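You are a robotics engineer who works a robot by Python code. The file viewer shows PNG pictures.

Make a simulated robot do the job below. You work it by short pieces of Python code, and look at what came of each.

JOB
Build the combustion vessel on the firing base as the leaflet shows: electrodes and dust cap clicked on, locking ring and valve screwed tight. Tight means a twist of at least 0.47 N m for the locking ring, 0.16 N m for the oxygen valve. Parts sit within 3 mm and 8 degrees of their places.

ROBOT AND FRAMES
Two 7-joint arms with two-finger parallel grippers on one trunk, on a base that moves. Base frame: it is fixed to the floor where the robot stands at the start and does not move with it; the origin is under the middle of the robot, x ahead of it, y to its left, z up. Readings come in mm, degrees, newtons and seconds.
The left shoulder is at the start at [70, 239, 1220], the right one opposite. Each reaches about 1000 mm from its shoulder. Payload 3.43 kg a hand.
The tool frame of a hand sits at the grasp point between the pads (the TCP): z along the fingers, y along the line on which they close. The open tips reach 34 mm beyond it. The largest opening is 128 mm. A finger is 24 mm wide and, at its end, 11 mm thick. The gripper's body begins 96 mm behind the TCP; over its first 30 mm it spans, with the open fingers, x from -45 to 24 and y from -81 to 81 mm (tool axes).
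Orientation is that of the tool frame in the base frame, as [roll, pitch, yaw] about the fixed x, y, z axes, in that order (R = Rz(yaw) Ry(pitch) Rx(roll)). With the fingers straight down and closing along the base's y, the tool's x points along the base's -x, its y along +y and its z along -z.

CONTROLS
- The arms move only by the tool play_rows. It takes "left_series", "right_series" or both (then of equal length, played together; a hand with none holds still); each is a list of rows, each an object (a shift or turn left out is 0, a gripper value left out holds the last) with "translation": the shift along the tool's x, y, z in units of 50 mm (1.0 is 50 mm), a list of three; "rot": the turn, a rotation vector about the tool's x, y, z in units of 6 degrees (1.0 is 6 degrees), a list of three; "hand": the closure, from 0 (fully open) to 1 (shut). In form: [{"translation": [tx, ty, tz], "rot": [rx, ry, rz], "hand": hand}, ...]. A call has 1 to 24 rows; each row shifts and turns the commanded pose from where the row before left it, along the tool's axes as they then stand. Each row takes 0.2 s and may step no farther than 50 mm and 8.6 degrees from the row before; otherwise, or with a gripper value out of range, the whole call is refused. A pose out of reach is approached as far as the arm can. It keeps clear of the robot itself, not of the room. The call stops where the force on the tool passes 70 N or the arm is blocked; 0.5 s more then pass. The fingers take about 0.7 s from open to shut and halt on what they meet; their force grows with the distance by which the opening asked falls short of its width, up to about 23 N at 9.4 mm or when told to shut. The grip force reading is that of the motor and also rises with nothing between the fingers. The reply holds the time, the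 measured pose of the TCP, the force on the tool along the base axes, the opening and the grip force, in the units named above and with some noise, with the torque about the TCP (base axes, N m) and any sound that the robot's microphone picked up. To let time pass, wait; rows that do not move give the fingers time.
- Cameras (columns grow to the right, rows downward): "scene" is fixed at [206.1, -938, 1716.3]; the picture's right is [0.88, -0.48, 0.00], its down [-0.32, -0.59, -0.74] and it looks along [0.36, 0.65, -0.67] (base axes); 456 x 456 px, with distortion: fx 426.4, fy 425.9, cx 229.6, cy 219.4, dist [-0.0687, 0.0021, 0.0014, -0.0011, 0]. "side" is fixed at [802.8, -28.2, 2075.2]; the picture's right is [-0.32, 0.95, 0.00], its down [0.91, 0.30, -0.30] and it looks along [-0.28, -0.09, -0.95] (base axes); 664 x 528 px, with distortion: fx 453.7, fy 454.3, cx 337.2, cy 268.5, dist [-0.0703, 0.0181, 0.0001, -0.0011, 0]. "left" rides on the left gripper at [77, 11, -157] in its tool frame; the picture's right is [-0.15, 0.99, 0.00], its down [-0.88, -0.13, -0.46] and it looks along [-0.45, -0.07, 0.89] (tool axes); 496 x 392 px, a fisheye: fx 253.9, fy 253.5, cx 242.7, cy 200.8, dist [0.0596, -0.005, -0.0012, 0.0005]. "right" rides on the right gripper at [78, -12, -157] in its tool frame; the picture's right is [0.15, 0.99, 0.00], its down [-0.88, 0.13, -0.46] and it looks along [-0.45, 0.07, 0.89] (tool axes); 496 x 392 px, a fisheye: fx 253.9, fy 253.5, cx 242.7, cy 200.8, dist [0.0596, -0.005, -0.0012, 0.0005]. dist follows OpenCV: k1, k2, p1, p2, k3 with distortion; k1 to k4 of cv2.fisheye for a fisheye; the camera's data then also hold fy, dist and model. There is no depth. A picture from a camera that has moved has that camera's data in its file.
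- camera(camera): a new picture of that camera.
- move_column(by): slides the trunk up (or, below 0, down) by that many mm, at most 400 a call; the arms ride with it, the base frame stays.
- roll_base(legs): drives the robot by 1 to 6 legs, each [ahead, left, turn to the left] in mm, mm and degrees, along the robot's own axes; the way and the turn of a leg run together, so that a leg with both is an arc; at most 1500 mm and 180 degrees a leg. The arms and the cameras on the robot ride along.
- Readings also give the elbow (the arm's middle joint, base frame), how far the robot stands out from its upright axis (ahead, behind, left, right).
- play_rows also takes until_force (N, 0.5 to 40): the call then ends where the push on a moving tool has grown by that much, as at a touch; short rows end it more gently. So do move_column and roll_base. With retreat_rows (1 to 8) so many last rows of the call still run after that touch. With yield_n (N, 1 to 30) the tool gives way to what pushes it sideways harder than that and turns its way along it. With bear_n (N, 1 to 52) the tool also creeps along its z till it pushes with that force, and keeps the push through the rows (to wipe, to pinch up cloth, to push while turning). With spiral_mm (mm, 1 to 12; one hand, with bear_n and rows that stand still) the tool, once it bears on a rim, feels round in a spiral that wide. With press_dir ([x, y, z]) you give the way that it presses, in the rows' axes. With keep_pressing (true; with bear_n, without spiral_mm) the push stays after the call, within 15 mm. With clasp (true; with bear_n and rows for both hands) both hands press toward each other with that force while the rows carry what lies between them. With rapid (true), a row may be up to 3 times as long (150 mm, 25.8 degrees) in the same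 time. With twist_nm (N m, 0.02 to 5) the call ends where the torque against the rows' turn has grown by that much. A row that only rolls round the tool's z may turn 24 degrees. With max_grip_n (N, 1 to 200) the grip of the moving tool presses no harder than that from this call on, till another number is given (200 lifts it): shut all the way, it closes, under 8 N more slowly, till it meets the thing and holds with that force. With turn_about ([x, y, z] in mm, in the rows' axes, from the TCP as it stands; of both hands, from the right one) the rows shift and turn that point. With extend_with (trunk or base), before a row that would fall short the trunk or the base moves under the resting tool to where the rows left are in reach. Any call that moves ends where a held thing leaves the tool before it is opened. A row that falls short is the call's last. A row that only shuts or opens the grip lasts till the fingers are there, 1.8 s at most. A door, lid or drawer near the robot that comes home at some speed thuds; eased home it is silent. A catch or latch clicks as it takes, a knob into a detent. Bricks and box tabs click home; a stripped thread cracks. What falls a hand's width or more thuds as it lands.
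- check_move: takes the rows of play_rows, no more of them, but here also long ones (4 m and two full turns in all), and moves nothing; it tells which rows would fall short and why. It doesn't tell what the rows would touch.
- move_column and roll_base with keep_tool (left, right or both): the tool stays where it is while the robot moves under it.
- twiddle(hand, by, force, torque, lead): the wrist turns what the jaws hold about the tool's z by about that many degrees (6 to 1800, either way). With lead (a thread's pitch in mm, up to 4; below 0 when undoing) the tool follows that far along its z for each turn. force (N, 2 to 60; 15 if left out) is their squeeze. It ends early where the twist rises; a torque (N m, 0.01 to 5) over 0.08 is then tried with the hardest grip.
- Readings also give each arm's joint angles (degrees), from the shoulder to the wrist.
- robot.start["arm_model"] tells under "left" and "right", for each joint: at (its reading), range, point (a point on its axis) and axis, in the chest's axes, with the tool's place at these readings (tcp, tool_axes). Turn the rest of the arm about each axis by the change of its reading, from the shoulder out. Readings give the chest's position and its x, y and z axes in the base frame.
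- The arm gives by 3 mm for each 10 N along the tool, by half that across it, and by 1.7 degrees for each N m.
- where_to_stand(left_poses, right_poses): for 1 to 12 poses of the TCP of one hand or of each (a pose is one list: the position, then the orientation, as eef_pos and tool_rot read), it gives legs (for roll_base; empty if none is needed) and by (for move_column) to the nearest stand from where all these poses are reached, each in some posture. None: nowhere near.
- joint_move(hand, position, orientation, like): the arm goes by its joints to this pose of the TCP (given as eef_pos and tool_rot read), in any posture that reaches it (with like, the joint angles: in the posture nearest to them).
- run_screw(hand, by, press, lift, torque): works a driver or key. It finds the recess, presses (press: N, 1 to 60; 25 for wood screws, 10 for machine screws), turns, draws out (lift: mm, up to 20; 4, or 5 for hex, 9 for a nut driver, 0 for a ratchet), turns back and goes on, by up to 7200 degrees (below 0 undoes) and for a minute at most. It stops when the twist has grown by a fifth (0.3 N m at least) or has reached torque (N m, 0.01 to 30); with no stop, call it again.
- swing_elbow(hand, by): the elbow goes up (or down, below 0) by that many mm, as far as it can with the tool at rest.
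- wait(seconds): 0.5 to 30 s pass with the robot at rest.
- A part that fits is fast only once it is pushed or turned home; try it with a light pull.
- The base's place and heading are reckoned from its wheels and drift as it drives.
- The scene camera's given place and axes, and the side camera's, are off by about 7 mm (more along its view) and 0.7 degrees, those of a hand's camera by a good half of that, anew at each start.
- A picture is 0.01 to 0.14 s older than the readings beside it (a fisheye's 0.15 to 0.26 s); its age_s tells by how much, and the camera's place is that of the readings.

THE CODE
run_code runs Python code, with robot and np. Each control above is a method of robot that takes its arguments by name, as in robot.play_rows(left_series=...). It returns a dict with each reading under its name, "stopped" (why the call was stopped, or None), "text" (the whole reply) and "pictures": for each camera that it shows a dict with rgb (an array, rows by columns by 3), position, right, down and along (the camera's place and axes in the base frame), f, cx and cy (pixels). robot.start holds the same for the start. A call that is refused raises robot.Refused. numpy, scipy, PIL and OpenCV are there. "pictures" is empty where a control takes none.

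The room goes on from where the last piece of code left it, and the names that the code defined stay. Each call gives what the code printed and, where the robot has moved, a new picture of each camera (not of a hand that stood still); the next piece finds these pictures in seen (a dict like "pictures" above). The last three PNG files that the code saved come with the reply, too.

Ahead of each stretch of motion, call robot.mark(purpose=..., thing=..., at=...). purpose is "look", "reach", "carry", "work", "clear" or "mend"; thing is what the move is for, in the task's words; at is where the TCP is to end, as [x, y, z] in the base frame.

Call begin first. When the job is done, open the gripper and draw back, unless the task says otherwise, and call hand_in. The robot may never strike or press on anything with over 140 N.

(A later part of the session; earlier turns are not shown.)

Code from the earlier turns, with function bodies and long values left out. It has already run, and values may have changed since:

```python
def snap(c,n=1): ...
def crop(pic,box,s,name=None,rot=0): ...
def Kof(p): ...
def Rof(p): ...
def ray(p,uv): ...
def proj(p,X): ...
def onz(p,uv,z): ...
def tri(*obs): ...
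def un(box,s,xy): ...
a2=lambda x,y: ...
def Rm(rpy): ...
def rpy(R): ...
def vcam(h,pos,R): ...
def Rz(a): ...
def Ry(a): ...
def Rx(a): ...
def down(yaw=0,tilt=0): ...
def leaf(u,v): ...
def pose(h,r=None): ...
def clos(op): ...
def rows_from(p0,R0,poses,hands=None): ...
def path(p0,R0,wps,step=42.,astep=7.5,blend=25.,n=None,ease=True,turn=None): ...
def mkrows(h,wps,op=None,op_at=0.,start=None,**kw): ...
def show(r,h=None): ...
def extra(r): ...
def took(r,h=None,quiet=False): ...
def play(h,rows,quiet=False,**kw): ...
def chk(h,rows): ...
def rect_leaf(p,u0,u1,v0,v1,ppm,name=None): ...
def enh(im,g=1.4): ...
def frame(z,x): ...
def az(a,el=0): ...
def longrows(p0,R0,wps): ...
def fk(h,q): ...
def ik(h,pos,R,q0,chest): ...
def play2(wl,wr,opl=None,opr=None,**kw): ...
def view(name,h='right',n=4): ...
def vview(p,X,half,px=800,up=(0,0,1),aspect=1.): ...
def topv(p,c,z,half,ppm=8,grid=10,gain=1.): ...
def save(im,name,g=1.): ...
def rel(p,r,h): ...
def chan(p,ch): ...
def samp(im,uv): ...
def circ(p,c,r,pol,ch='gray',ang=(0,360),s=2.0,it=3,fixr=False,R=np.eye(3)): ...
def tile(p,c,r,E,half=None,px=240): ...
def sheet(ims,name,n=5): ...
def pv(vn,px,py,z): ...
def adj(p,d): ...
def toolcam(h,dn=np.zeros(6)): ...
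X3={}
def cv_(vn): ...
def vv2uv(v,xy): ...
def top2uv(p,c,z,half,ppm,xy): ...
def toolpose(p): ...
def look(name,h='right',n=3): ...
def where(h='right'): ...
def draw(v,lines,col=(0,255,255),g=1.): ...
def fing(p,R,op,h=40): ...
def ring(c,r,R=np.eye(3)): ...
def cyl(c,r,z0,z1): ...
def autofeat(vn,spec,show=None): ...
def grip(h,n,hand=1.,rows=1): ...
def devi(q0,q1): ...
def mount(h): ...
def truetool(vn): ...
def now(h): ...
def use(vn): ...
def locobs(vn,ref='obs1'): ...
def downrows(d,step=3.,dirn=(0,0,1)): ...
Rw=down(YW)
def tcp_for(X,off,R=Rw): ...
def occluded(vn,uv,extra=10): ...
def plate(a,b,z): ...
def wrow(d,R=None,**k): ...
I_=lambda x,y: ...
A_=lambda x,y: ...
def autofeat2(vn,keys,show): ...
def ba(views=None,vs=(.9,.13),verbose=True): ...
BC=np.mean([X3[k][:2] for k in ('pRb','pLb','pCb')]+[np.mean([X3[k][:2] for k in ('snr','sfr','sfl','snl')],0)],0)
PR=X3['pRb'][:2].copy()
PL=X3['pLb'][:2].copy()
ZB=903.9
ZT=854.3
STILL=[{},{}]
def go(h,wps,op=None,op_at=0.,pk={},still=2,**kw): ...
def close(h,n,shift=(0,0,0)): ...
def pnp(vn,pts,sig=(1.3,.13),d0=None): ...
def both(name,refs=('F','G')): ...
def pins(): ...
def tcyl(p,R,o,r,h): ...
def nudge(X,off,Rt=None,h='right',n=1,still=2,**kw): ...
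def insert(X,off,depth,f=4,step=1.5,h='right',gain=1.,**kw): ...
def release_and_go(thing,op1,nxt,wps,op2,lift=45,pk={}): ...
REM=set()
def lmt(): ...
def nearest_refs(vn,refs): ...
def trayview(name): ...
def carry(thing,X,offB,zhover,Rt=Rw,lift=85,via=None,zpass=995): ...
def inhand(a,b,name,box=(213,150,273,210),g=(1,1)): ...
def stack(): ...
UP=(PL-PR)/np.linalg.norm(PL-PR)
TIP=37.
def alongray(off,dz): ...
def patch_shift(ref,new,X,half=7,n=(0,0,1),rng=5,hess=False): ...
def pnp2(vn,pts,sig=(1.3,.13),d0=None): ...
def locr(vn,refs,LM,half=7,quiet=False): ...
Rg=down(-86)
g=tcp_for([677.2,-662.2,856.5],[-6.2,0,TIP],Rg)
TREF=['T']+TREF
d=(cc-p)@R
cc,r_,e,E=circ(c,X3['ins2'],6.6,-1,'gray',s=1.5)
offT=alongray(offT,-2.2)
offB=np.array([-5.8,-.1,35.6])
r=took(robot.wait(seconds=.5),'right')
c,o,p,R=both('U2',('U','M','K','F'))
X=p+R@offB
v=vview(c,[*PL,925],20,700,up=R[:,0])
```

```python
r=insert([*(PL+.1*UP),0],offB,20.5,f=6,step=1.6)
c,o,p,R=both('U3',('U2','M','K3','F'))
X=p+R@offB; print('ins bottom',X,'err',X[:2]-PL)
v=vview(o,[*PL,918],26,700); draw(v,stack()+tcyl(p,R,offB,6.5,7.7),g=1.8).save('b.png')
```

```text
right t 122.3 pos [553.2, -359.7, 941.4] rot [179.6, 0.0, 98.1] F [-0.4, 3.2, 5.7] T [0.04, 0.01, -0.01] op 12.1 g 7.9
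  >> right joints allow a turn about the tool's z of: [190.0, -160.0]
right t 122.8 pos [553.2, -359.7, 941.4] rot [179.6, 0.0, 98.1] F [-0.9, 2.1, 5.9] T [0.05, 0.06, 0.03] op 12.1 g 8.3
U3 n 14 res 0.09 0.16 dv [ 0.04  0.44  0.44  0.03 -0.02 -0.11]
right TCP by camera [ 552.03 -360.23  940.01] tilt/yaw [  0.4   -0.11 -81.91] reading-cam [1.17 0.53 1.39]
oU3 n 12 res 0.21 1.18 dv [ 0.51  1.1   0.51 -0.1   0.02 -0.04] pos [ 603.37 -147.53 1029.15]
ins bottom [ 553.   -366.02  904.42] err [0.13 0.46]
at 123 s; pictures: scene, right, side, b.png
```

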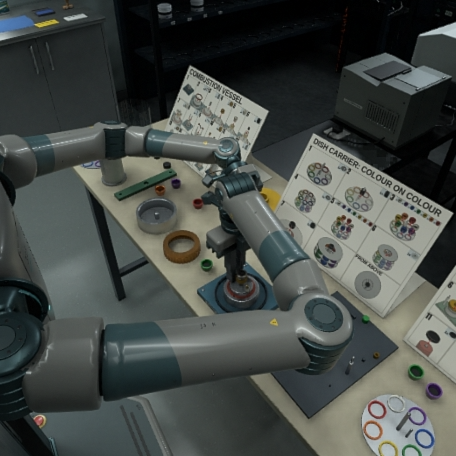

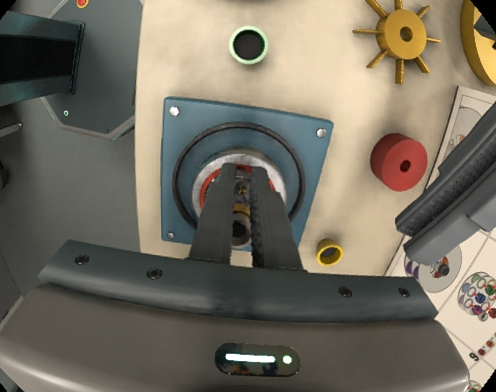

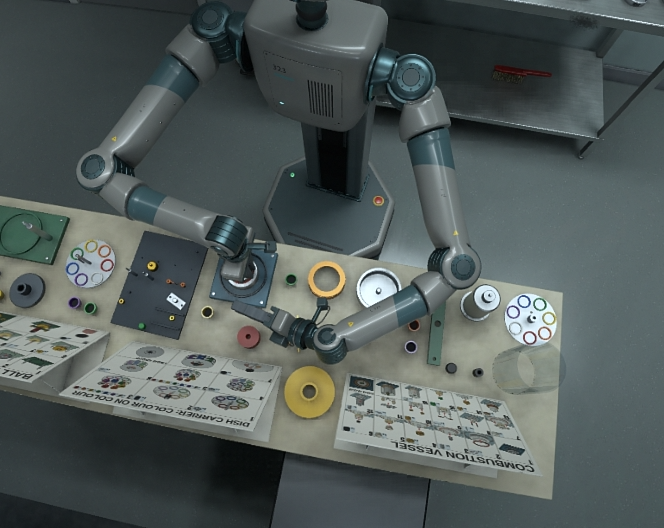

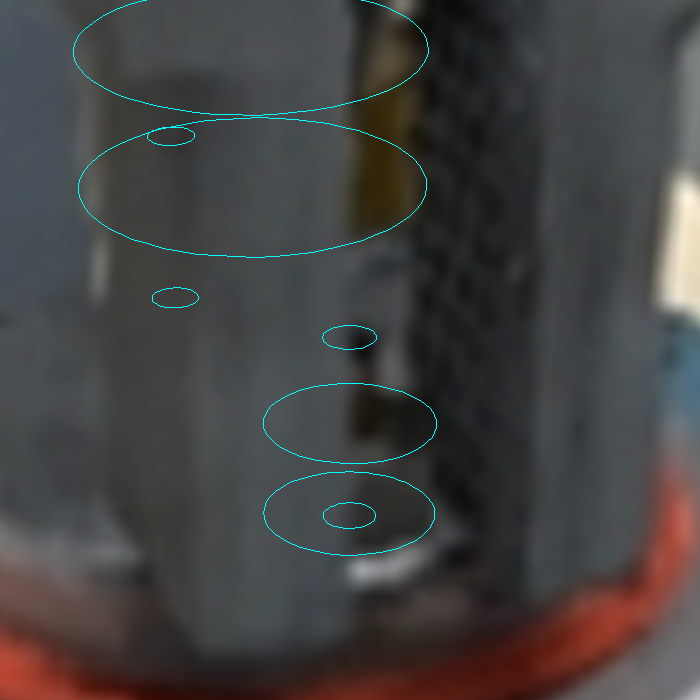

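```python
g=tcp_for([*X3['e2sh'][:2],882],[4.6,0,TIP])
p,R=now('right')
robot.mark(purpose='clear',thing='second white insulator',at=list(p+[0,0,65]))
play('right',[wrow([0,0,1.8],R,hand=clos(20)),{}],quiet=True)
robot.mark(purpose='reach',thing='electrode',at=list(g))
rows=mkrows('right',[(p+R[:,0]*2.5+[0,0,20],R),(p+R[:,0]*5+[0,0,72],R),((600,-520,1015),Rw),(g+[0,0,75],Rw),(g,Rw)],start=(p,R),op=27,op_at=1.2,blend=18,step=32)
r=play('right',rows+STILL)
TREF=['T2']+TREF
c,p,R=trayview('W')
cc,r_,e,E=circ(c,X3['e2sh'],4.2,-1,'gray',s=1.5,ang=(0,200)); d=(cc-p)@R; print('shoulder',cc,r_,e,'in tool',d,'map',(X3['e2sh']-p)@R)
def elec(xy,z0): return cyl(xy,4.2,z0,z0+45.7)+[ring([xy[0],xy[1],z0+66],2)]
v=vview(c,X3['e2sh']-[0,0,10],28,700,up=R[:,0]); draw(v,fing(p,R,28)+elec(X3['e2sh'],ZT),g=1.5).save('a.png')
look('oW','left'); o=locobs('oW'); v=vview(o,[*BC,922],30,700); draw(v,cyl(PL,6.5,ZB,ZB+7.7)+cyl(PR,6.5,ZB,ZB+7.7),g=1.6).save('b.png')
```

```text
right t 128.2 pos [653.8, -682.0, 918.5] rot [-179.9, -0.2, 98.1] F [0.4, 0.7, -0.1] T [0.04, -0.03, 0.01] op 26.8 g 0.1
  >> right joints allow a turn about the tool's z of: [230.0, -110.0]
W n 10 res 0.2 0.64 dv [-1.58 -0.29  0.57 -0.1  -0.12  0.03]
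right TCP by camera [ 650.87 -682.99  917.75] tilt/yaw [ -0.11   0.4  -81.86] reading-cam [2.93 0.99 0.75]
shoulder [ 650.74 -678.55  899.98] 3.652982410502429 0.11360430628328647 in tool [ 4.29  0.54 17.8 ] map [ 3.47  0.56 17.79]
oW n 14 res 0.24 1.36 dv [ 1.6   1.09  1.77 -0.08  0.    0.01] pos [ 603.71 -148.76 1029.66]
at 128 s; pictures: scene, right, side, a.png, b.png
```

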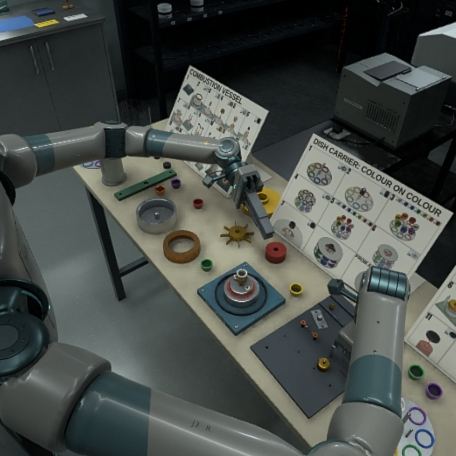

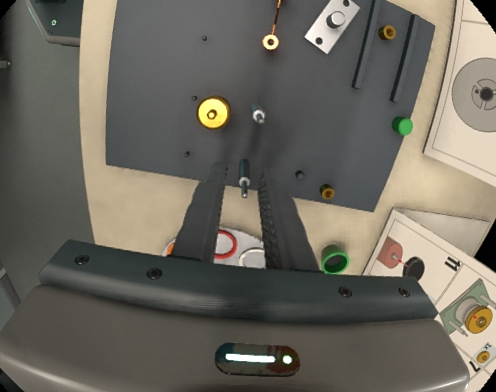

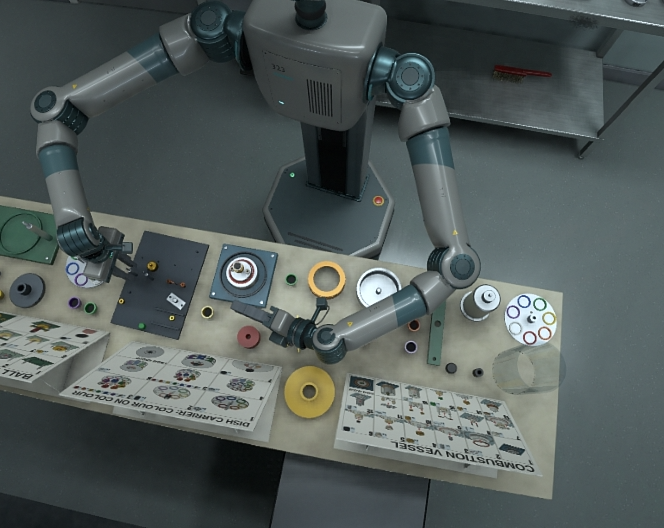

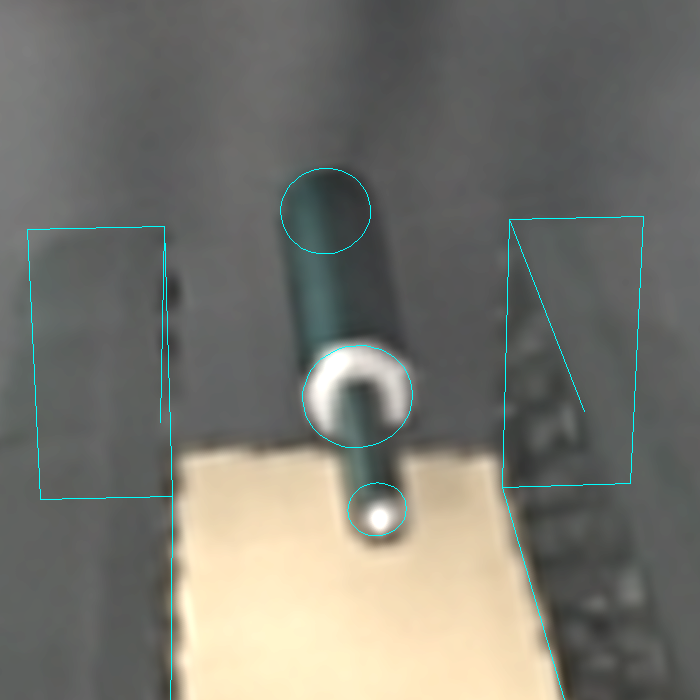

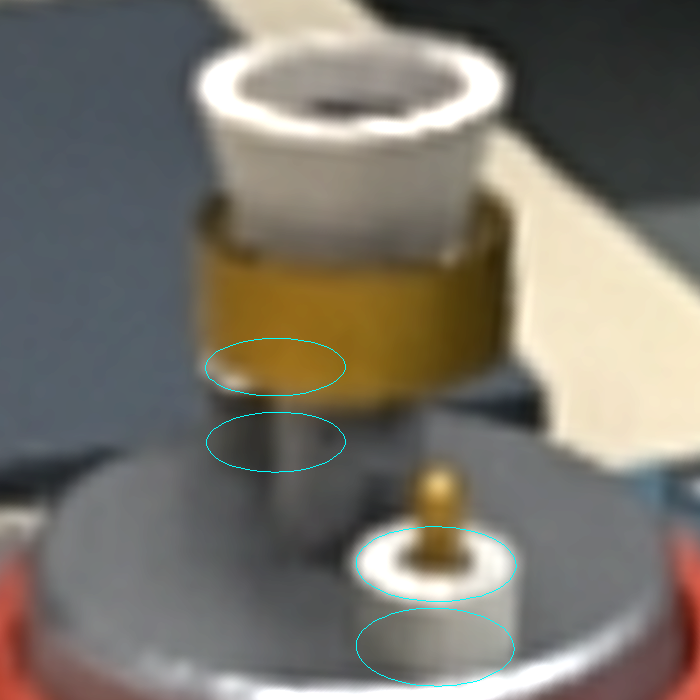

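```python
r=play('right',[{'translation':[-1./50,.5/50,0]},{},{'hand':1.},{},{}],max_grip_n=24)
look('W2'); c=locr('W2',['W'],lmt(),half=9); p,R=use('W2')
offS=(X3['e2sh']-p)@R; offB0=(np.r_[X3['e2sh'][:2],ZT]-p)@R; print('shoulder',offS,'foot',offB0)
v=vview(c,X3['e2sh']-[0,0,10],22,600,up=R[:,0]); draw(v,elec(X3['e2sh'],ZT),g=1.8).save('a.png')
offB=alongray(offB0,-2.); offB[1]=0; print(offB)
def telec(p,R,o): return tcyl(p,R,o,4.2,45.7)+[ring(p+R@(o-[0,0,66]),2,R)]
def stack(): return cyl(PR,2,ZB+8,919)+cyl(PL,2,ZB+8,919)+cyl(BC,13.9,923,934.5)+[ring([*BC,945.8],12.5)]
if 6<r['right_opening']<11:
    r=carry('electrode',[*(PR-2.*UP),ZB+7.7],offB,952,lift=95,zpass=1035)
    c,o,p,R=both('X',('S','O','M','F'))
    X=p+R@offB; print('foot',X,'err',X[:2]-PR)
    v=vview(o,[*PR,975],45,800); draw(v,stack()+telec(p,R,offB)+fing(p+[0,0,-1],R,9),g=1.8).save('b.png')
    v=vview(c,X+[0,0,30],25,700,up=R[:,0]); draw(v,stack()+telec(p,R,offB),g=1.3).save('c.png')
```

```text
right t 129.5 pos [651.9, -684.2, 919.4] rot [-179.8, -0.3, 98.1] F [-0.8, -0.1, 0.9] T [-0.03, 0.01, 0.02] op 7.7 g 23.1
  >> right joints allow a turn about the tool's z of: [230.0, -110.0]
W2 n 11 res 0.06 0.12 dv [-1.83  0.71  0.28 -0.15 -0.15  0.02]
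shoulder [ 4.07 -0.37 18.51] foot [ 3.82 -0.26 64.19]
[ 4.48  0.   62.19]
right t 133.3 pos [560.6, -414.8, 1013.2] rot [-179.8, 0.0, 98.0] F [-0.2, 0.8, 0.6] T [-0.02, -0.02, -0.01] op 7.7 g 23.3
  >> right joints allow a turn about the tool's z of: [190.0, -150.0]
X n 16 res 0.06 0.14 dv [ 1.7   0.74  0.08  0.02 -0.11 -0.02]
right TCP by camera [ 560.65 -414.11 1012.08] tilt/yaw [ -0.27  -0.09 -82.04] reading-cam [-0.05 -0.69  1.12]
oX n 14 res 0.18 1.3 dv [ 1.11  0.93 -0.07 -0.02  0.09  0.06] pos [ 603.51 -147.78 1029.46]
foot [ 559.75 -409.82  949.89] err [ 0.87 -2.36]
at 133 s; pictures: scene, right, side, a.png, b.png, c.png
```

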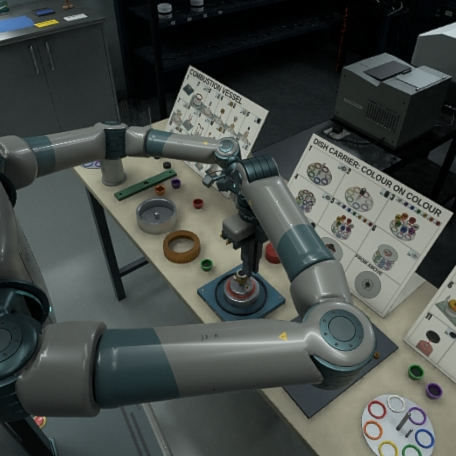

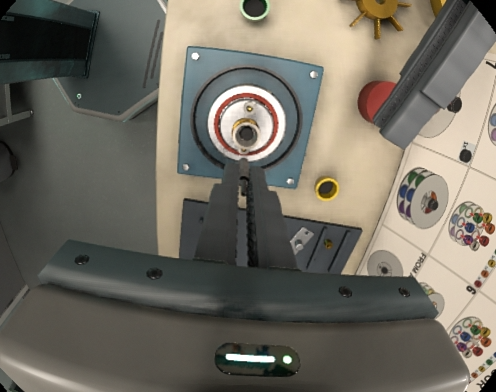

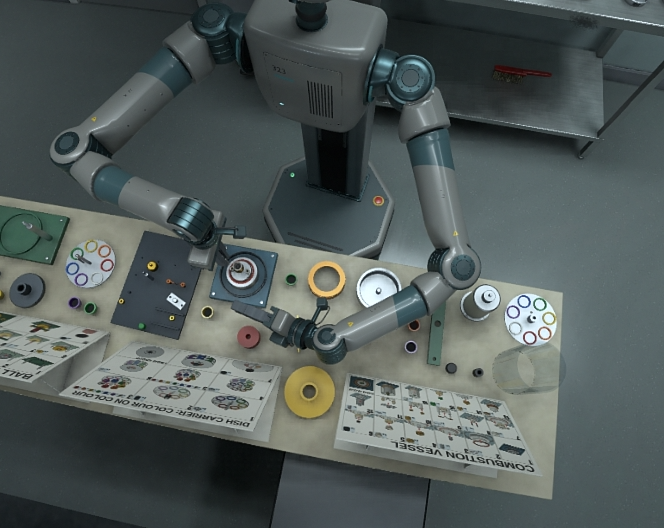

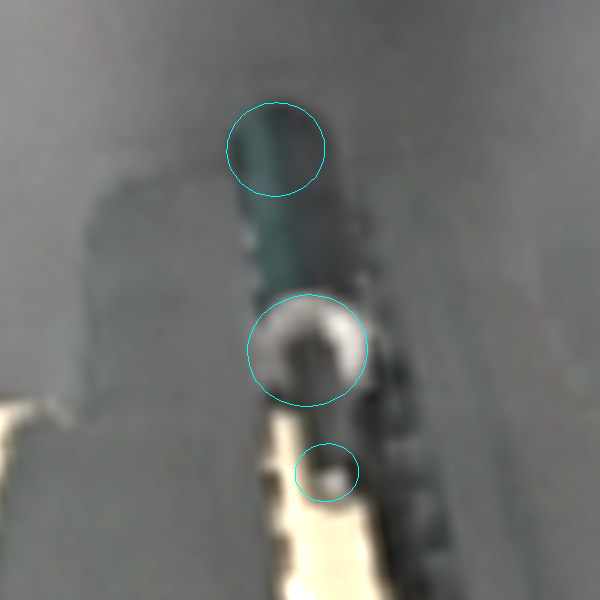

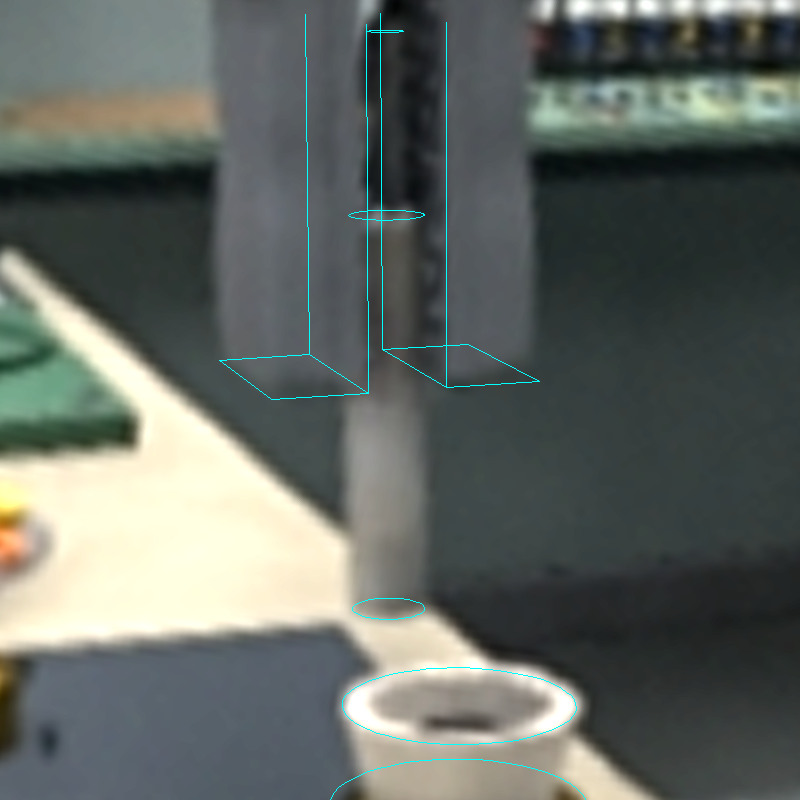

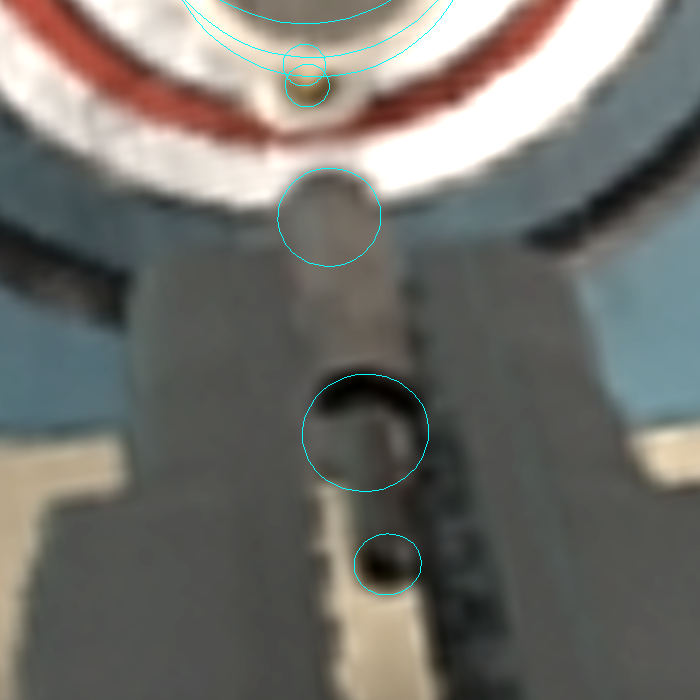

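```python
PRt=PR+[0,.3]; PLt=PL+[0,.4]
p,R=now('right'); a=tcp_for([*(PRt-.6*UP),943],offB); b=tcp_for([*(PRt-.3*UP),924],offB)
rows=mkrows('right',[(a,Rw),(b,Rw)],start=(p,R),step=5,blend=1,ease=False)
r=play('right',rows,until_force=3); r=took(robot.wait(seconds=.8),'right')
c,o,p,R=both('X2',('S','X','M','F'))
X=p+R@offB; print('foot',X,'err',X[:2]-PRt)
```

```text
right t 134.9 pos [560.1, -412.6, 987.6] rot [180.0, 0.4, 98.0] F [-0.1, -0.4, 0.0] T [-0.02, -0.01, -0.02] op 7.7 g 22.8
  >> right joints allow a turn about the tool's z of: [190.0, -150.0]
right t 135.7 pos [560.0, -412.6, 987.5] rot [180.0, 0.4, 98.0] F [0.1, -0.3, -0.7] T [0.02, -0.03, 0.01] op 7.7 g 23.0
X2 n 17 res 0.05 0.15 dv [-0.03  0.11 -0.2  -0.    0.03 -0.01]
right TCP by camera [ 559.88 -412.24  986.29] tilt/yaw [ -0.06  -0.38 -82.03] reading-cam [ 0.12 -0.36  1.21]
oX2 n 14 res 0.14 1.25 dv [ 1.35  0.99 -0.25 -0.02  0.14  0.07] pos [ 603.55 -147.62 1029.29]
foot [ 559.25 -408.22  924.08] err [ 0.37 -1.07]
at 136 s; pictures: scene, right, side
```

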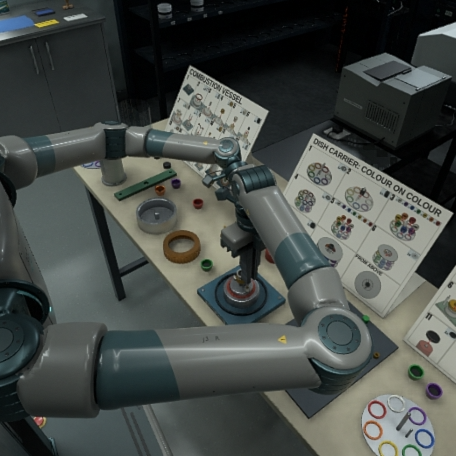

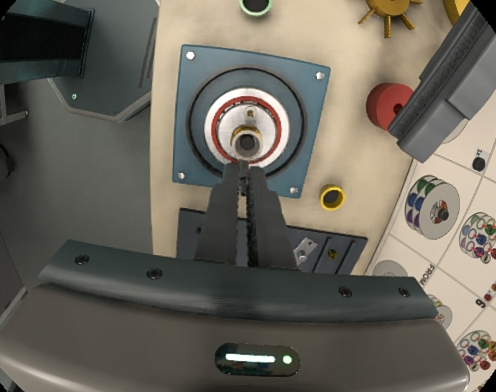

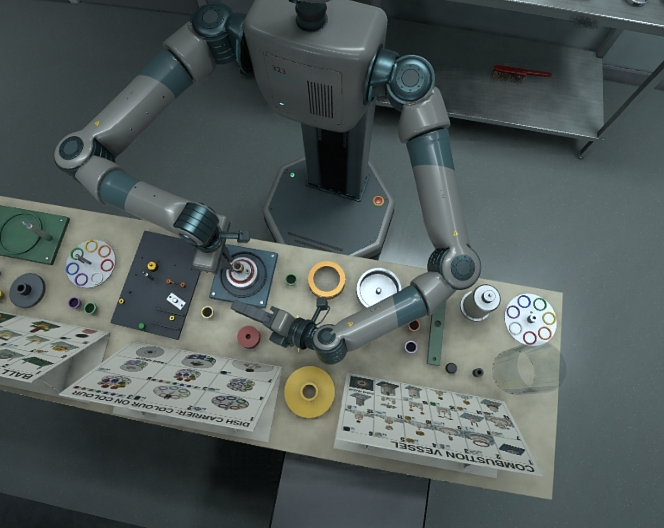

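```python
r=insert([*PRt,0],offB,15,f=5,step=1.25)
c,o,p,R=both('X3',('X2','S','M','F'))
X=p+R@offB; print('foot',X,'err',X[:2]-PRt)
v=vview(o,[*PR,945],45,800); draw(v,stack()+telec(p,R,offB),g=1.8).save('b.png')
```

```text
right t 139.1 pos [560.0, -412.3, 976.1] rot [179.9, 0.2, 98.0] F [1.8, 0.5, 0.6] T [0.04, -0.04, 0.0] op 7.7 g 23.0
STOPPED stopped in row 13 (right hand): the force on the tool changed by as much as was asked; the commanded pose now lies on the row's line, as far along as the tool got
  >> right joints allow a turn about the tool's z of: [190.0, -150.0] | heard: snap | stopped in row 13 (right hand): the force on the tool changed by as much as was asked; the commanded pose now lies on the row's line, as far along as the tool got
right t 139.6 pos [560.0, -412.3, 976.1] rot [179.9, 0.2, 98.0] F [0.3, 0.6, -0.4] T [0.02, -0.02, 0.0] op 7.7 g 22.8
X3 n 16 res 0.07 0.18 dv [ 0.82 -0.24 -0.09 -0.02 -0.06 -0.12]
right TCP by camera [ 559.65 -411.68  974.76] tilt/yaw [  0.1   -0.16 -82.04] reading-cam [ 0.35 -0.62  1.34]
oX3 n 14 res 0.13 1.84 dv [ 1.25  0.83  0.08 -0.01  0.11  0.07] pos [ 603.6  -148.   1029.27]
foot [ 559.15 -407.39  912.56] err [ 0.28 -0.24]
at 140 s; pictures: scene, right, side, b.png
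```

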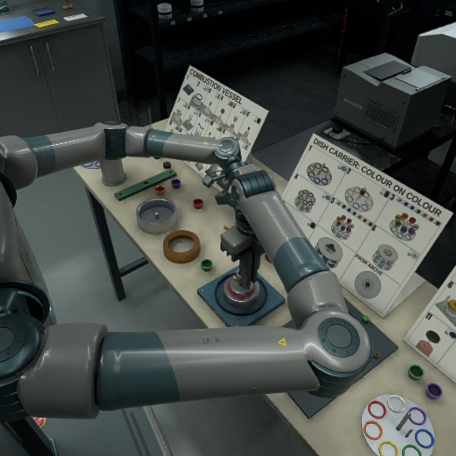

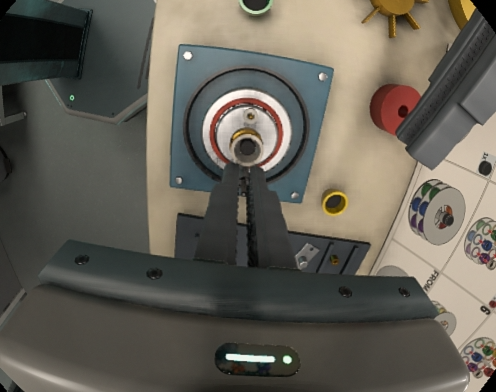

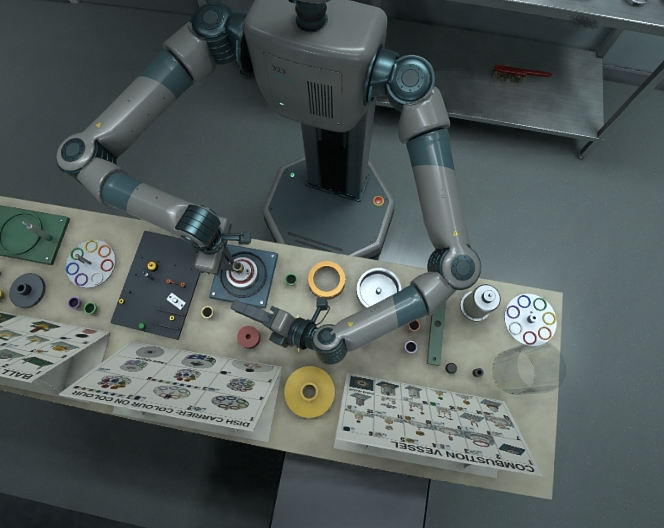

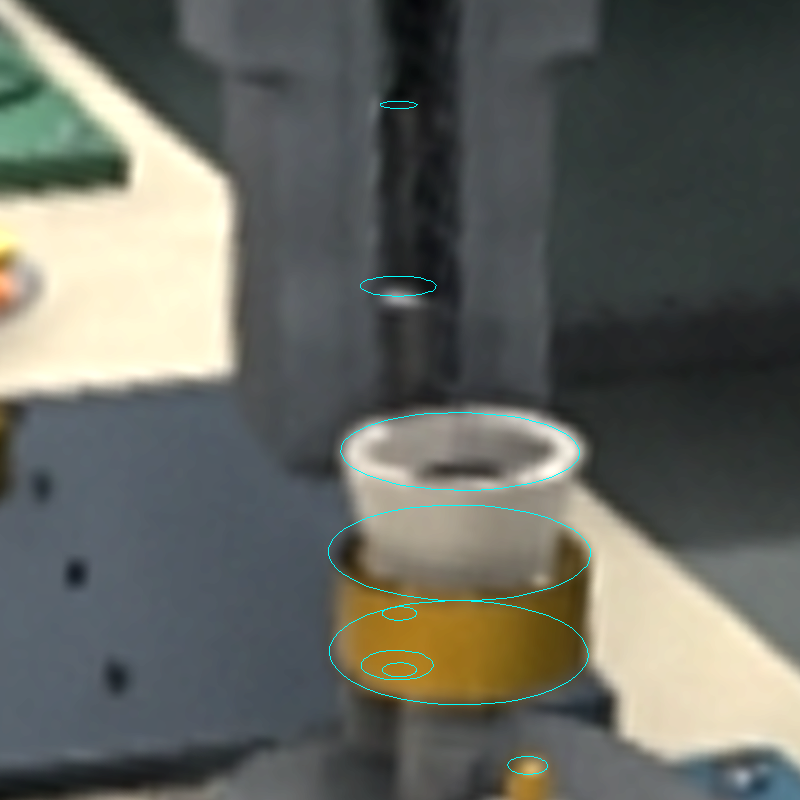

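```python
def press_pull(thing,fp=10,fl=2.5,h='right',dp=4.,dl=2.5):
    robot.mark(purpose='work',thing=thing,at=list(now(h)[0]))
    R=now(h)[1]
    r=play(h,[wrow([0,0,-dp/5],R)]*5,until_force=fp); z0=r[h+'_eef_pos'][2]
    f=r[h+'_wrist_force'][2]; up=max(f,0)*.3+dl
    r=play(h,[wrow([0,0,up/6],R)]*6+[{}],until_force=max(f,0)+fl)
    print('rose',r[h+'_eef_pos'][2]-z0); return r
r=press_pull('electrode')
c,o,p,R=both('X4',('X3','S','M','F'))
X=p+R@offB; print('foot',X,'err',X[:2]-PRt)
```

```text
right t 140.8 pos [560.0, -412.3, 976.1] rot [179.8, 0.1, 98.0] F [1.6, -1.2, 9.2] T [0.07, 0.02, 0.01] op 7.7 g 23.3
  >> right joints allow a turn about the tool's z of: [190.0, -150.0]
right t 142.4 pos [560.1, -412.4, 976.1] rot [180.0, 0.0, 98.0] F [0.3, 2.9, -5.5] T [0.04, -0.01, -0.01] op 7.7 g 22.7
  >> right joints allow a turn about the tool's z of: [190.0, -150.0]
rose 0.0
X4 n 16 res 0.03 0.07 dv [ 0.52 -1.95  0.91 -0.02  0.02 -0.08]
right TCP by camera [ 559.79 -411.82  974.77] tilt/yaw [  0.04  -0.07 -82.03] reading-cam [ 0.31 -0.58  1.33]
oX4 n 14 res 0.26 2.4 dv [ 1.06  0.83  0.55 -0.05  0.07  0.06] pos [ 603.94 -148.09 1029.25]
foot [ 559.23 -407.46  912.57] err [ 0.35 -0.3 ]
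at 142 s; pictures: scene, side
```

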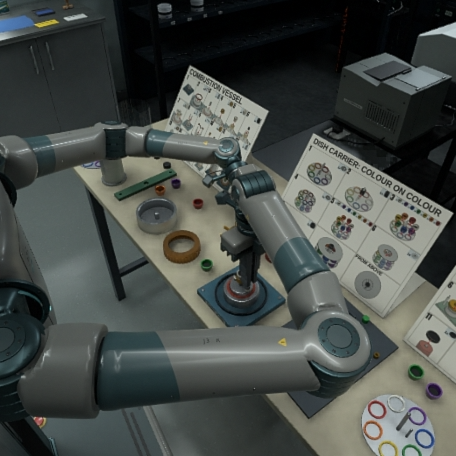

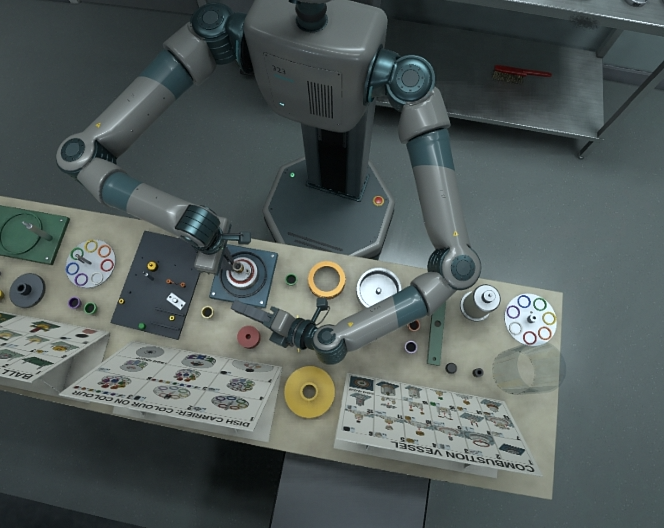

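```python
g=tcp_for([*X3['e1sh'][:2],882],[-6.,0,TIP])
p,R=now('right')
robot.mark(purpose='clear',thing='electrode',at=list(p+[0,0,60]))
play('right',[{'hand':clos(22)},{}],quiet=True)
robot.mark(purpose='reach',thing='second electrode',at=list(g))
rows=mkrows('right',[(p-R[:,0]*4+[0,0,35],R),(p-R[:,0]*30+[0,0,58],R),((615,-560,1020),Rw),(g+[0,0,75],Rw),(g,Rw)],start=(p,R),op=27,op_at=1.2,blend=18,step=32)
r=play('right',rows+STILL)
TREF=['W']+TREF
c,p,R=trayview('Y')
print('map',(X3['e1sh']-p)@R)
v=vview(c,X3['e1sh']-[0,0,10],28,600,up=R[:,0]); draw(v,fing(p,R,28)+elec(X3['e1sh'],ZT),g=1.5).save('a.png')
look('oY','left'); o=locobs('oY'); v=vview(o,[*BC,945],48,800); draw(v,elec(PR,912.3),g=1.6).save('b.png')
```

```text
right t 147.8 pos [645.5, -624.1, 923.2] rot [-179.9, 0.1, 98.0] F [-0.2, -0.9, 0.1] T [-0.03, -0.03, -0.02] op 26.6 g 0.1
  >> right joints allow a turn about the tool's z of: [220.0, -120.0]
Y n 12 res 0.25 0.43 dv [ 0.23  0.74  0.46 -0.06  0.07  0.21]
right TCP by camera [ 643.98 -624.44  922.03] tilt/yaw [ -0.24  -0.14 -81.89] reading-cam [1.52 0.34 1.17]
map [-5.41  1.68 22.06]
oY n 14 res 0.12 0.32 dv [ 1.01  1.12  1.12 -0.07  0.06  0.02] pos [ 603.5  -148.63 1029.66]
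at 148 s; pictures: scene, right, side, a.png, b.png
```

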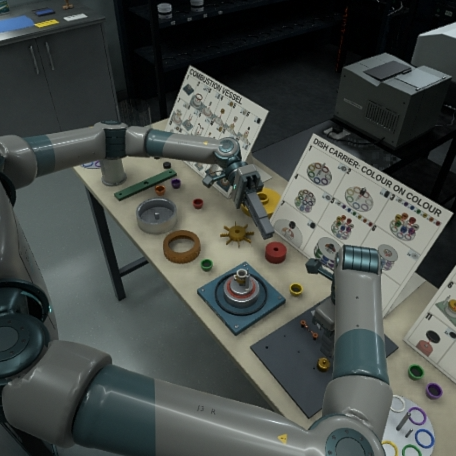

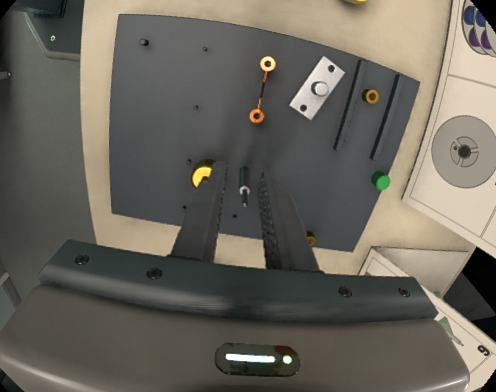

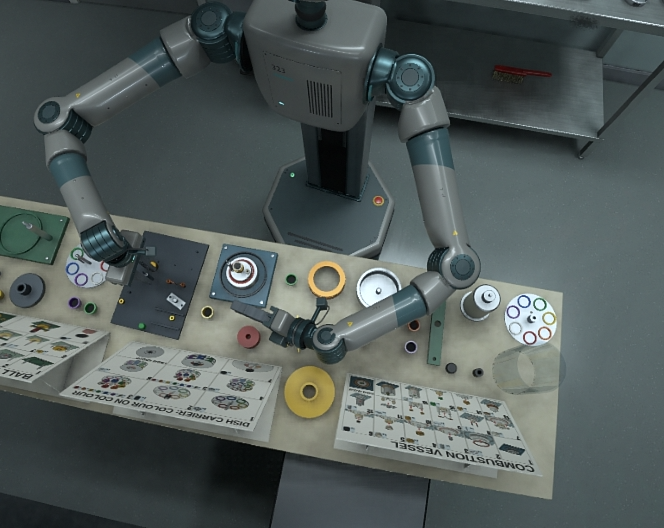

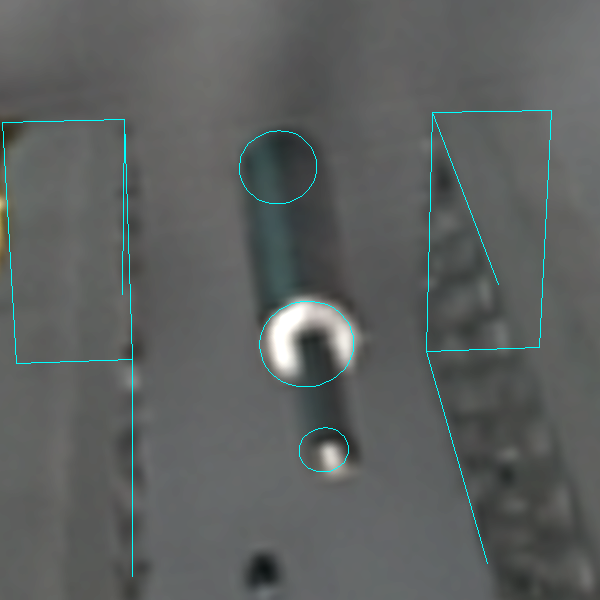

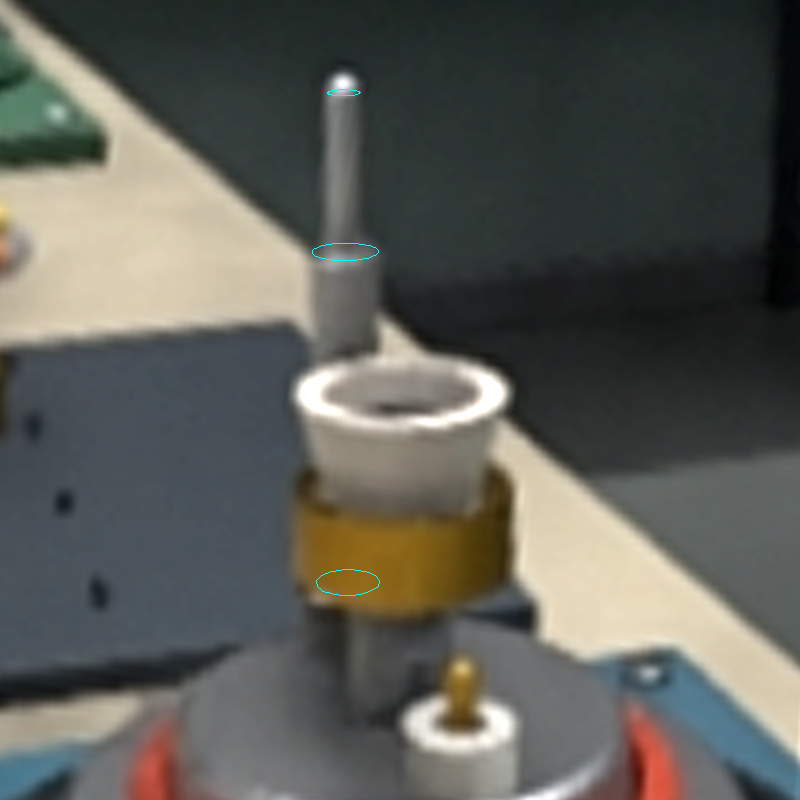

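```python
r=play('right',[{'translation':[.7/50,1.9/50,3./50]},{},{'hand':1.},{},{}],max_grip_n=24)
look('Y2'); c=locr('Y2',['Y'],lmt(),half=9); p,R=use('Y2')
offB0=(np.r_[X3['e1sh'][:2]+[.3,.1],ZT]-p)@R; print('foot',offB0)
offB=alongray(offB0,-2.); offB[1]=0; print(offB)
if 6<r['right_opening']<11:
    r=carry('second electrode',[*(PLt+2.5*UP),ZB+7.7],offB,927,lift=120,zpass=1072,via=(595,-480))
    c,o,p,R=both('Z',('U','O','M','F'))
    X=p+R@offB; print('foot',X,'err',X[:2]-PLt)
    v=vview(o,[*PL,945],40,800); draw(v,stack()+telec(p,R,offB),g=1.8).save('b.png')
    v=vview(c,X+[0,0,25],25,700,up=R[:,0]); draw(v,cyl(PL,2,ZB+8,919)+[ring([*PL,911.7],6.5)]+telec(p,R,offB),g=1.5).save('c.png')
```

```text
right t 149.6 pos [647.6, -623.3, 920.9] rot [-179.8, 0.1, 98.0] F [-0.2, 0.4, 1.1] T [-0.02, -0.02, 0.02] op 7.7 g 22.6
  >> right joints allow a turn about the tool's z of: [220.0, -120.0]
Y2 n 13 res 0.05 0.17 dv [ 0.13 -1.13  0.58 -0.1   0.08  0.21]
foot [-6.75 -0.4  65.28]
[-6.    0.   63.28]
right t 153.8 pos [553.5, -357.2, 990.0] rot [179.8, 0.1, 97.9] F [-0.7, -0.3, -0.1] T [0.0, 0.02, 0.0] op 7.7 g 22.3
  >> right joints allow a turn about the tool's z of: [180.0, -160.0]
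Z n 14 res 0.07 0.17 dv [-1.3  -0.85  0.26 -0.02  0.04  0.  ]
right TCP by camera [ 553.59 -357.65  988.75] tilt/yaw [  0.17   0.02 -82.15] reading-cam [-0.09  0.45  1.25]
oZ n 14 res 0.17 1.3 dv [ 1.2   0.19 -0.34 -0.06  0.    0.03] pos [ 603.55 -147.73 1029.34]
foot [ 554.59 -363.55  925.46] err [1.71 2.53]
at 154 s; pictures: scene, right, side, b.png, c.png
```

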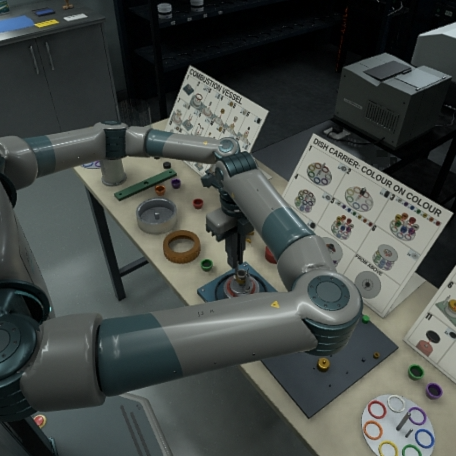

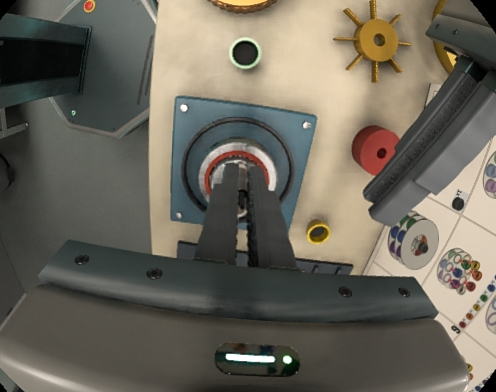

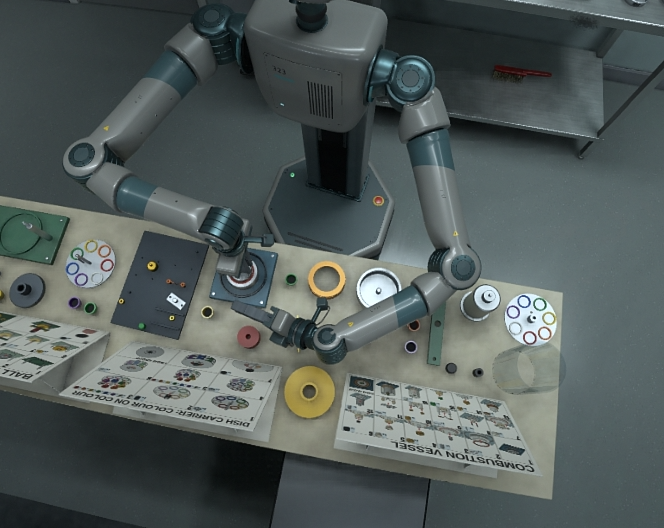

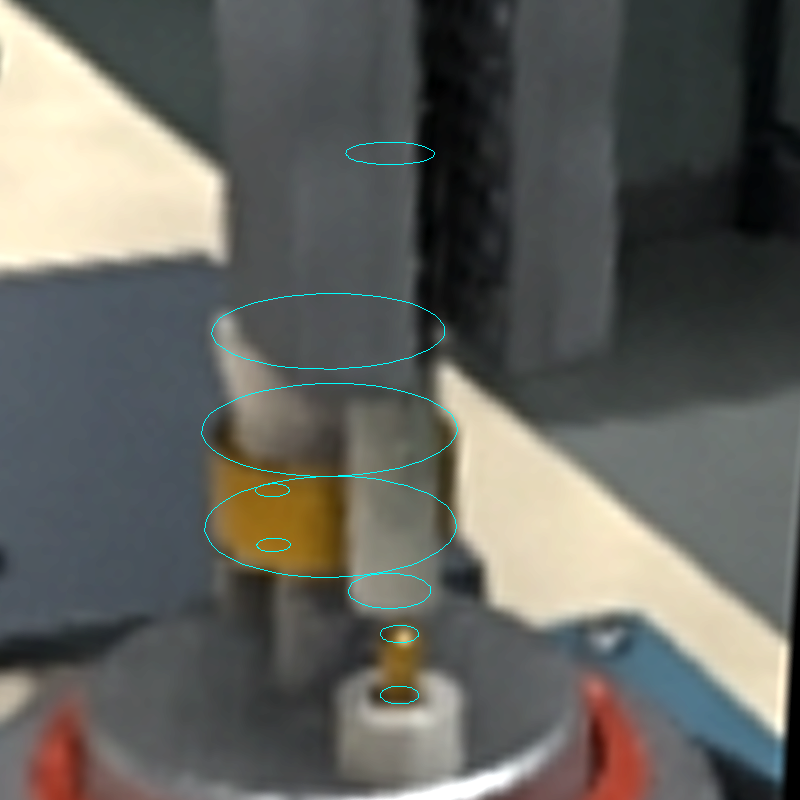

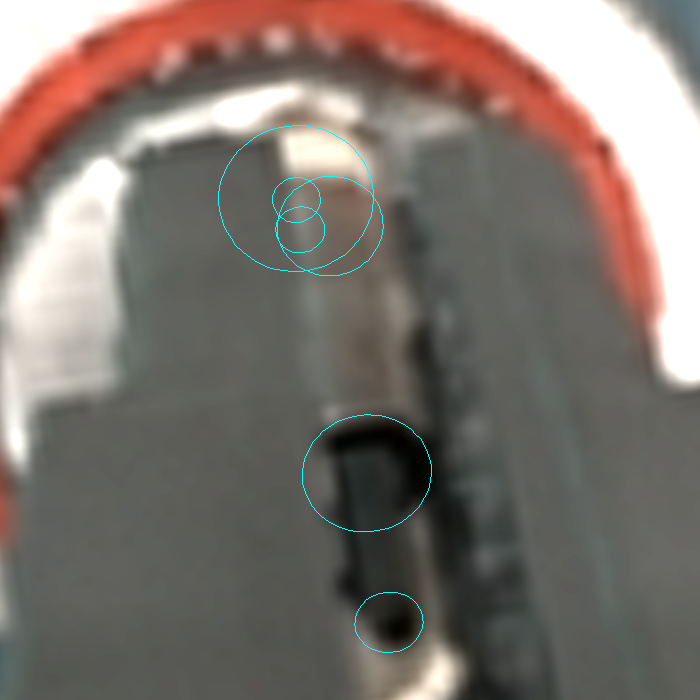

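```python
offB=alongray(offB,.6); offB[1]=0
r=nudge([*PLt,923.3],offB,n=2,still=4)
c,o,p,R=both('Z2',('Z','U','M','F'))
X=p+R@offB; e=X[:2]-PLt; print('foot',X,'err',e)
v=vview(o,[*PL,925],16,600); draw(v,cyl(PL,2,ZB+8,919)+telec(p,R,offB),g=1.8).save('b.png')
```

```text
right t 155.1 pos [551.6, -360.0, 987.1] rot [179.8, 0.1, 97.9] F [0.5, -0.3, -0.4] T [-0.02, 0.0, 0.0] op 7.7 g 22.8
  >> right joints allow a turn about the tool's z of: [180.0, -160.0]
Z2 n 14 res 0.08 0.2 dv [-0.01  0.03  0.87 -0.01 -0.04  0.11]
right TCP by camera [ 551.63 -361.1   986.87] tilt/yaw [  0.2    0.05 -82.14] reading-cam [-0.03  1.1   0.23]
oZ2 n 14 res 0.23 2.04 dv [ 1.3   0.18 -0.24 -0.05  0.03  0.03] pos [ 603.6  -147.8  1029.22]
foot [ 552.69 -367.18  922.98] err [-0.19 -1.1 ]
at 155 s; pictures: scene, side, b.png
```

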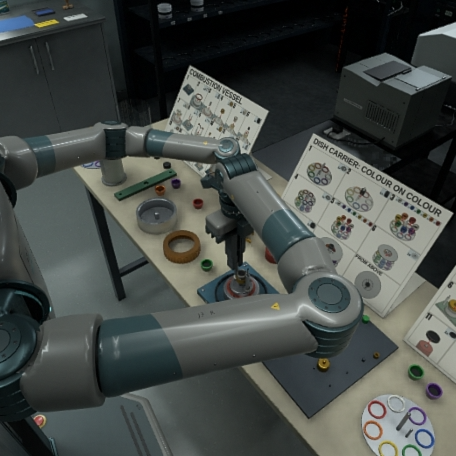

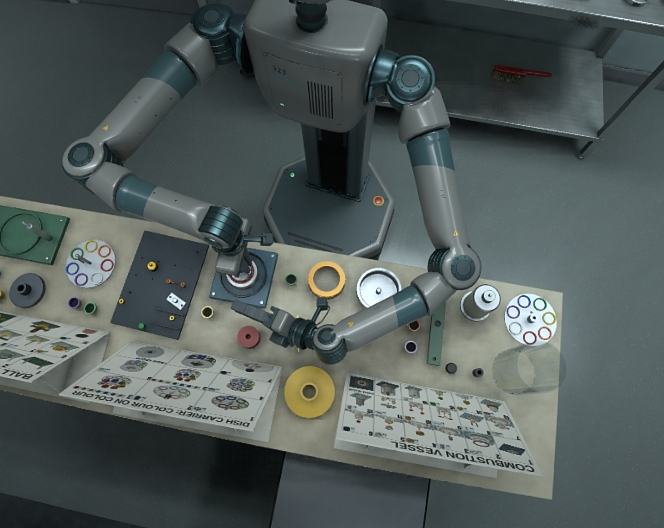

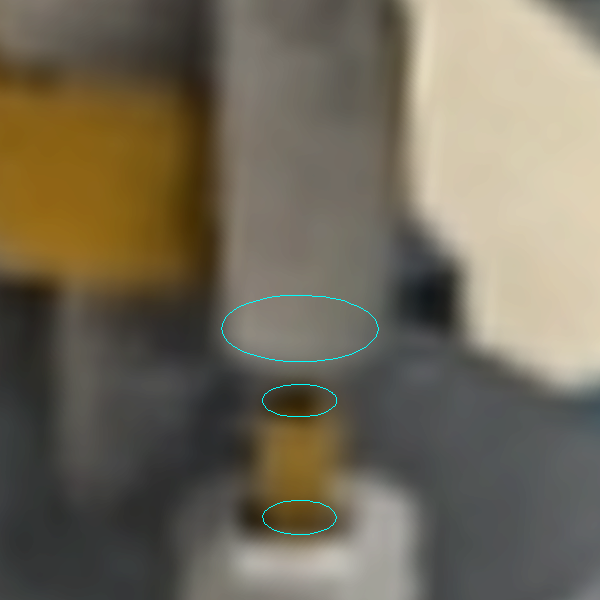

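```python
r=insert([*(PLt+[.05,-.15]),0],offB,14,f=6,step=1.25)
c,o,p,R=both('Z3',('Z2','U','M','F'))
X=p+R@offB; print('foot',X,'err',X[:2]-PLt)
v=vview(o,[*PL,920],20,600); save(v,'b.png',1.8)
```

```text
right t 158.5 pos [553.5, -360.7, 976.8] rot [179.8, 0.2, 97.9] F [0.8, -0.4, 0.4] T [-0.05, -0.01, 0.03] op 7.7 g 23.1
STOPPED stopped in row 13 (right hand): the force on the tool changed by as much as was asked; the commanded pose now lies on the row's line, as far along as the tool got
  >> right joints allow a turn about the tool's z of: [180.0, -160.0] | heard: snap | stopped in row 13 (right hand): the force on the tool changed by as much as was asked; the commanded pose now lies on the row's line, as far along as the tool got
right t 159.0 pos [553.5, -360.6, 976.8] rot [179.5, 0.0, 97.9] F [3.0, -0.6, 1.2] T [-0.05, -0.02, 0.02] op 7.7 g 22.8
Z3 n 14 res 0.06 0.17 dv [-0.8   0.22  1.74  0.04  0.01 -0.03]
right TCP by camera [ 552.21 -360.04  976.26] tilt/yaw [  0.22  -0.16 -82.18] reading-cam [ 1.29 -0.56  0.54]
oZ3 n 14 res 0.21 1.35 dv [ 1.35  0.33 -0.64 -0.07  0.07  0.08] pos [ 603.89 -147.47 1029.19]
foot [ 553.33 -366.35  912.4 ] err [ 0.45 -0.27]
at 159 s; pictures: scene, right, side, b.png
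```

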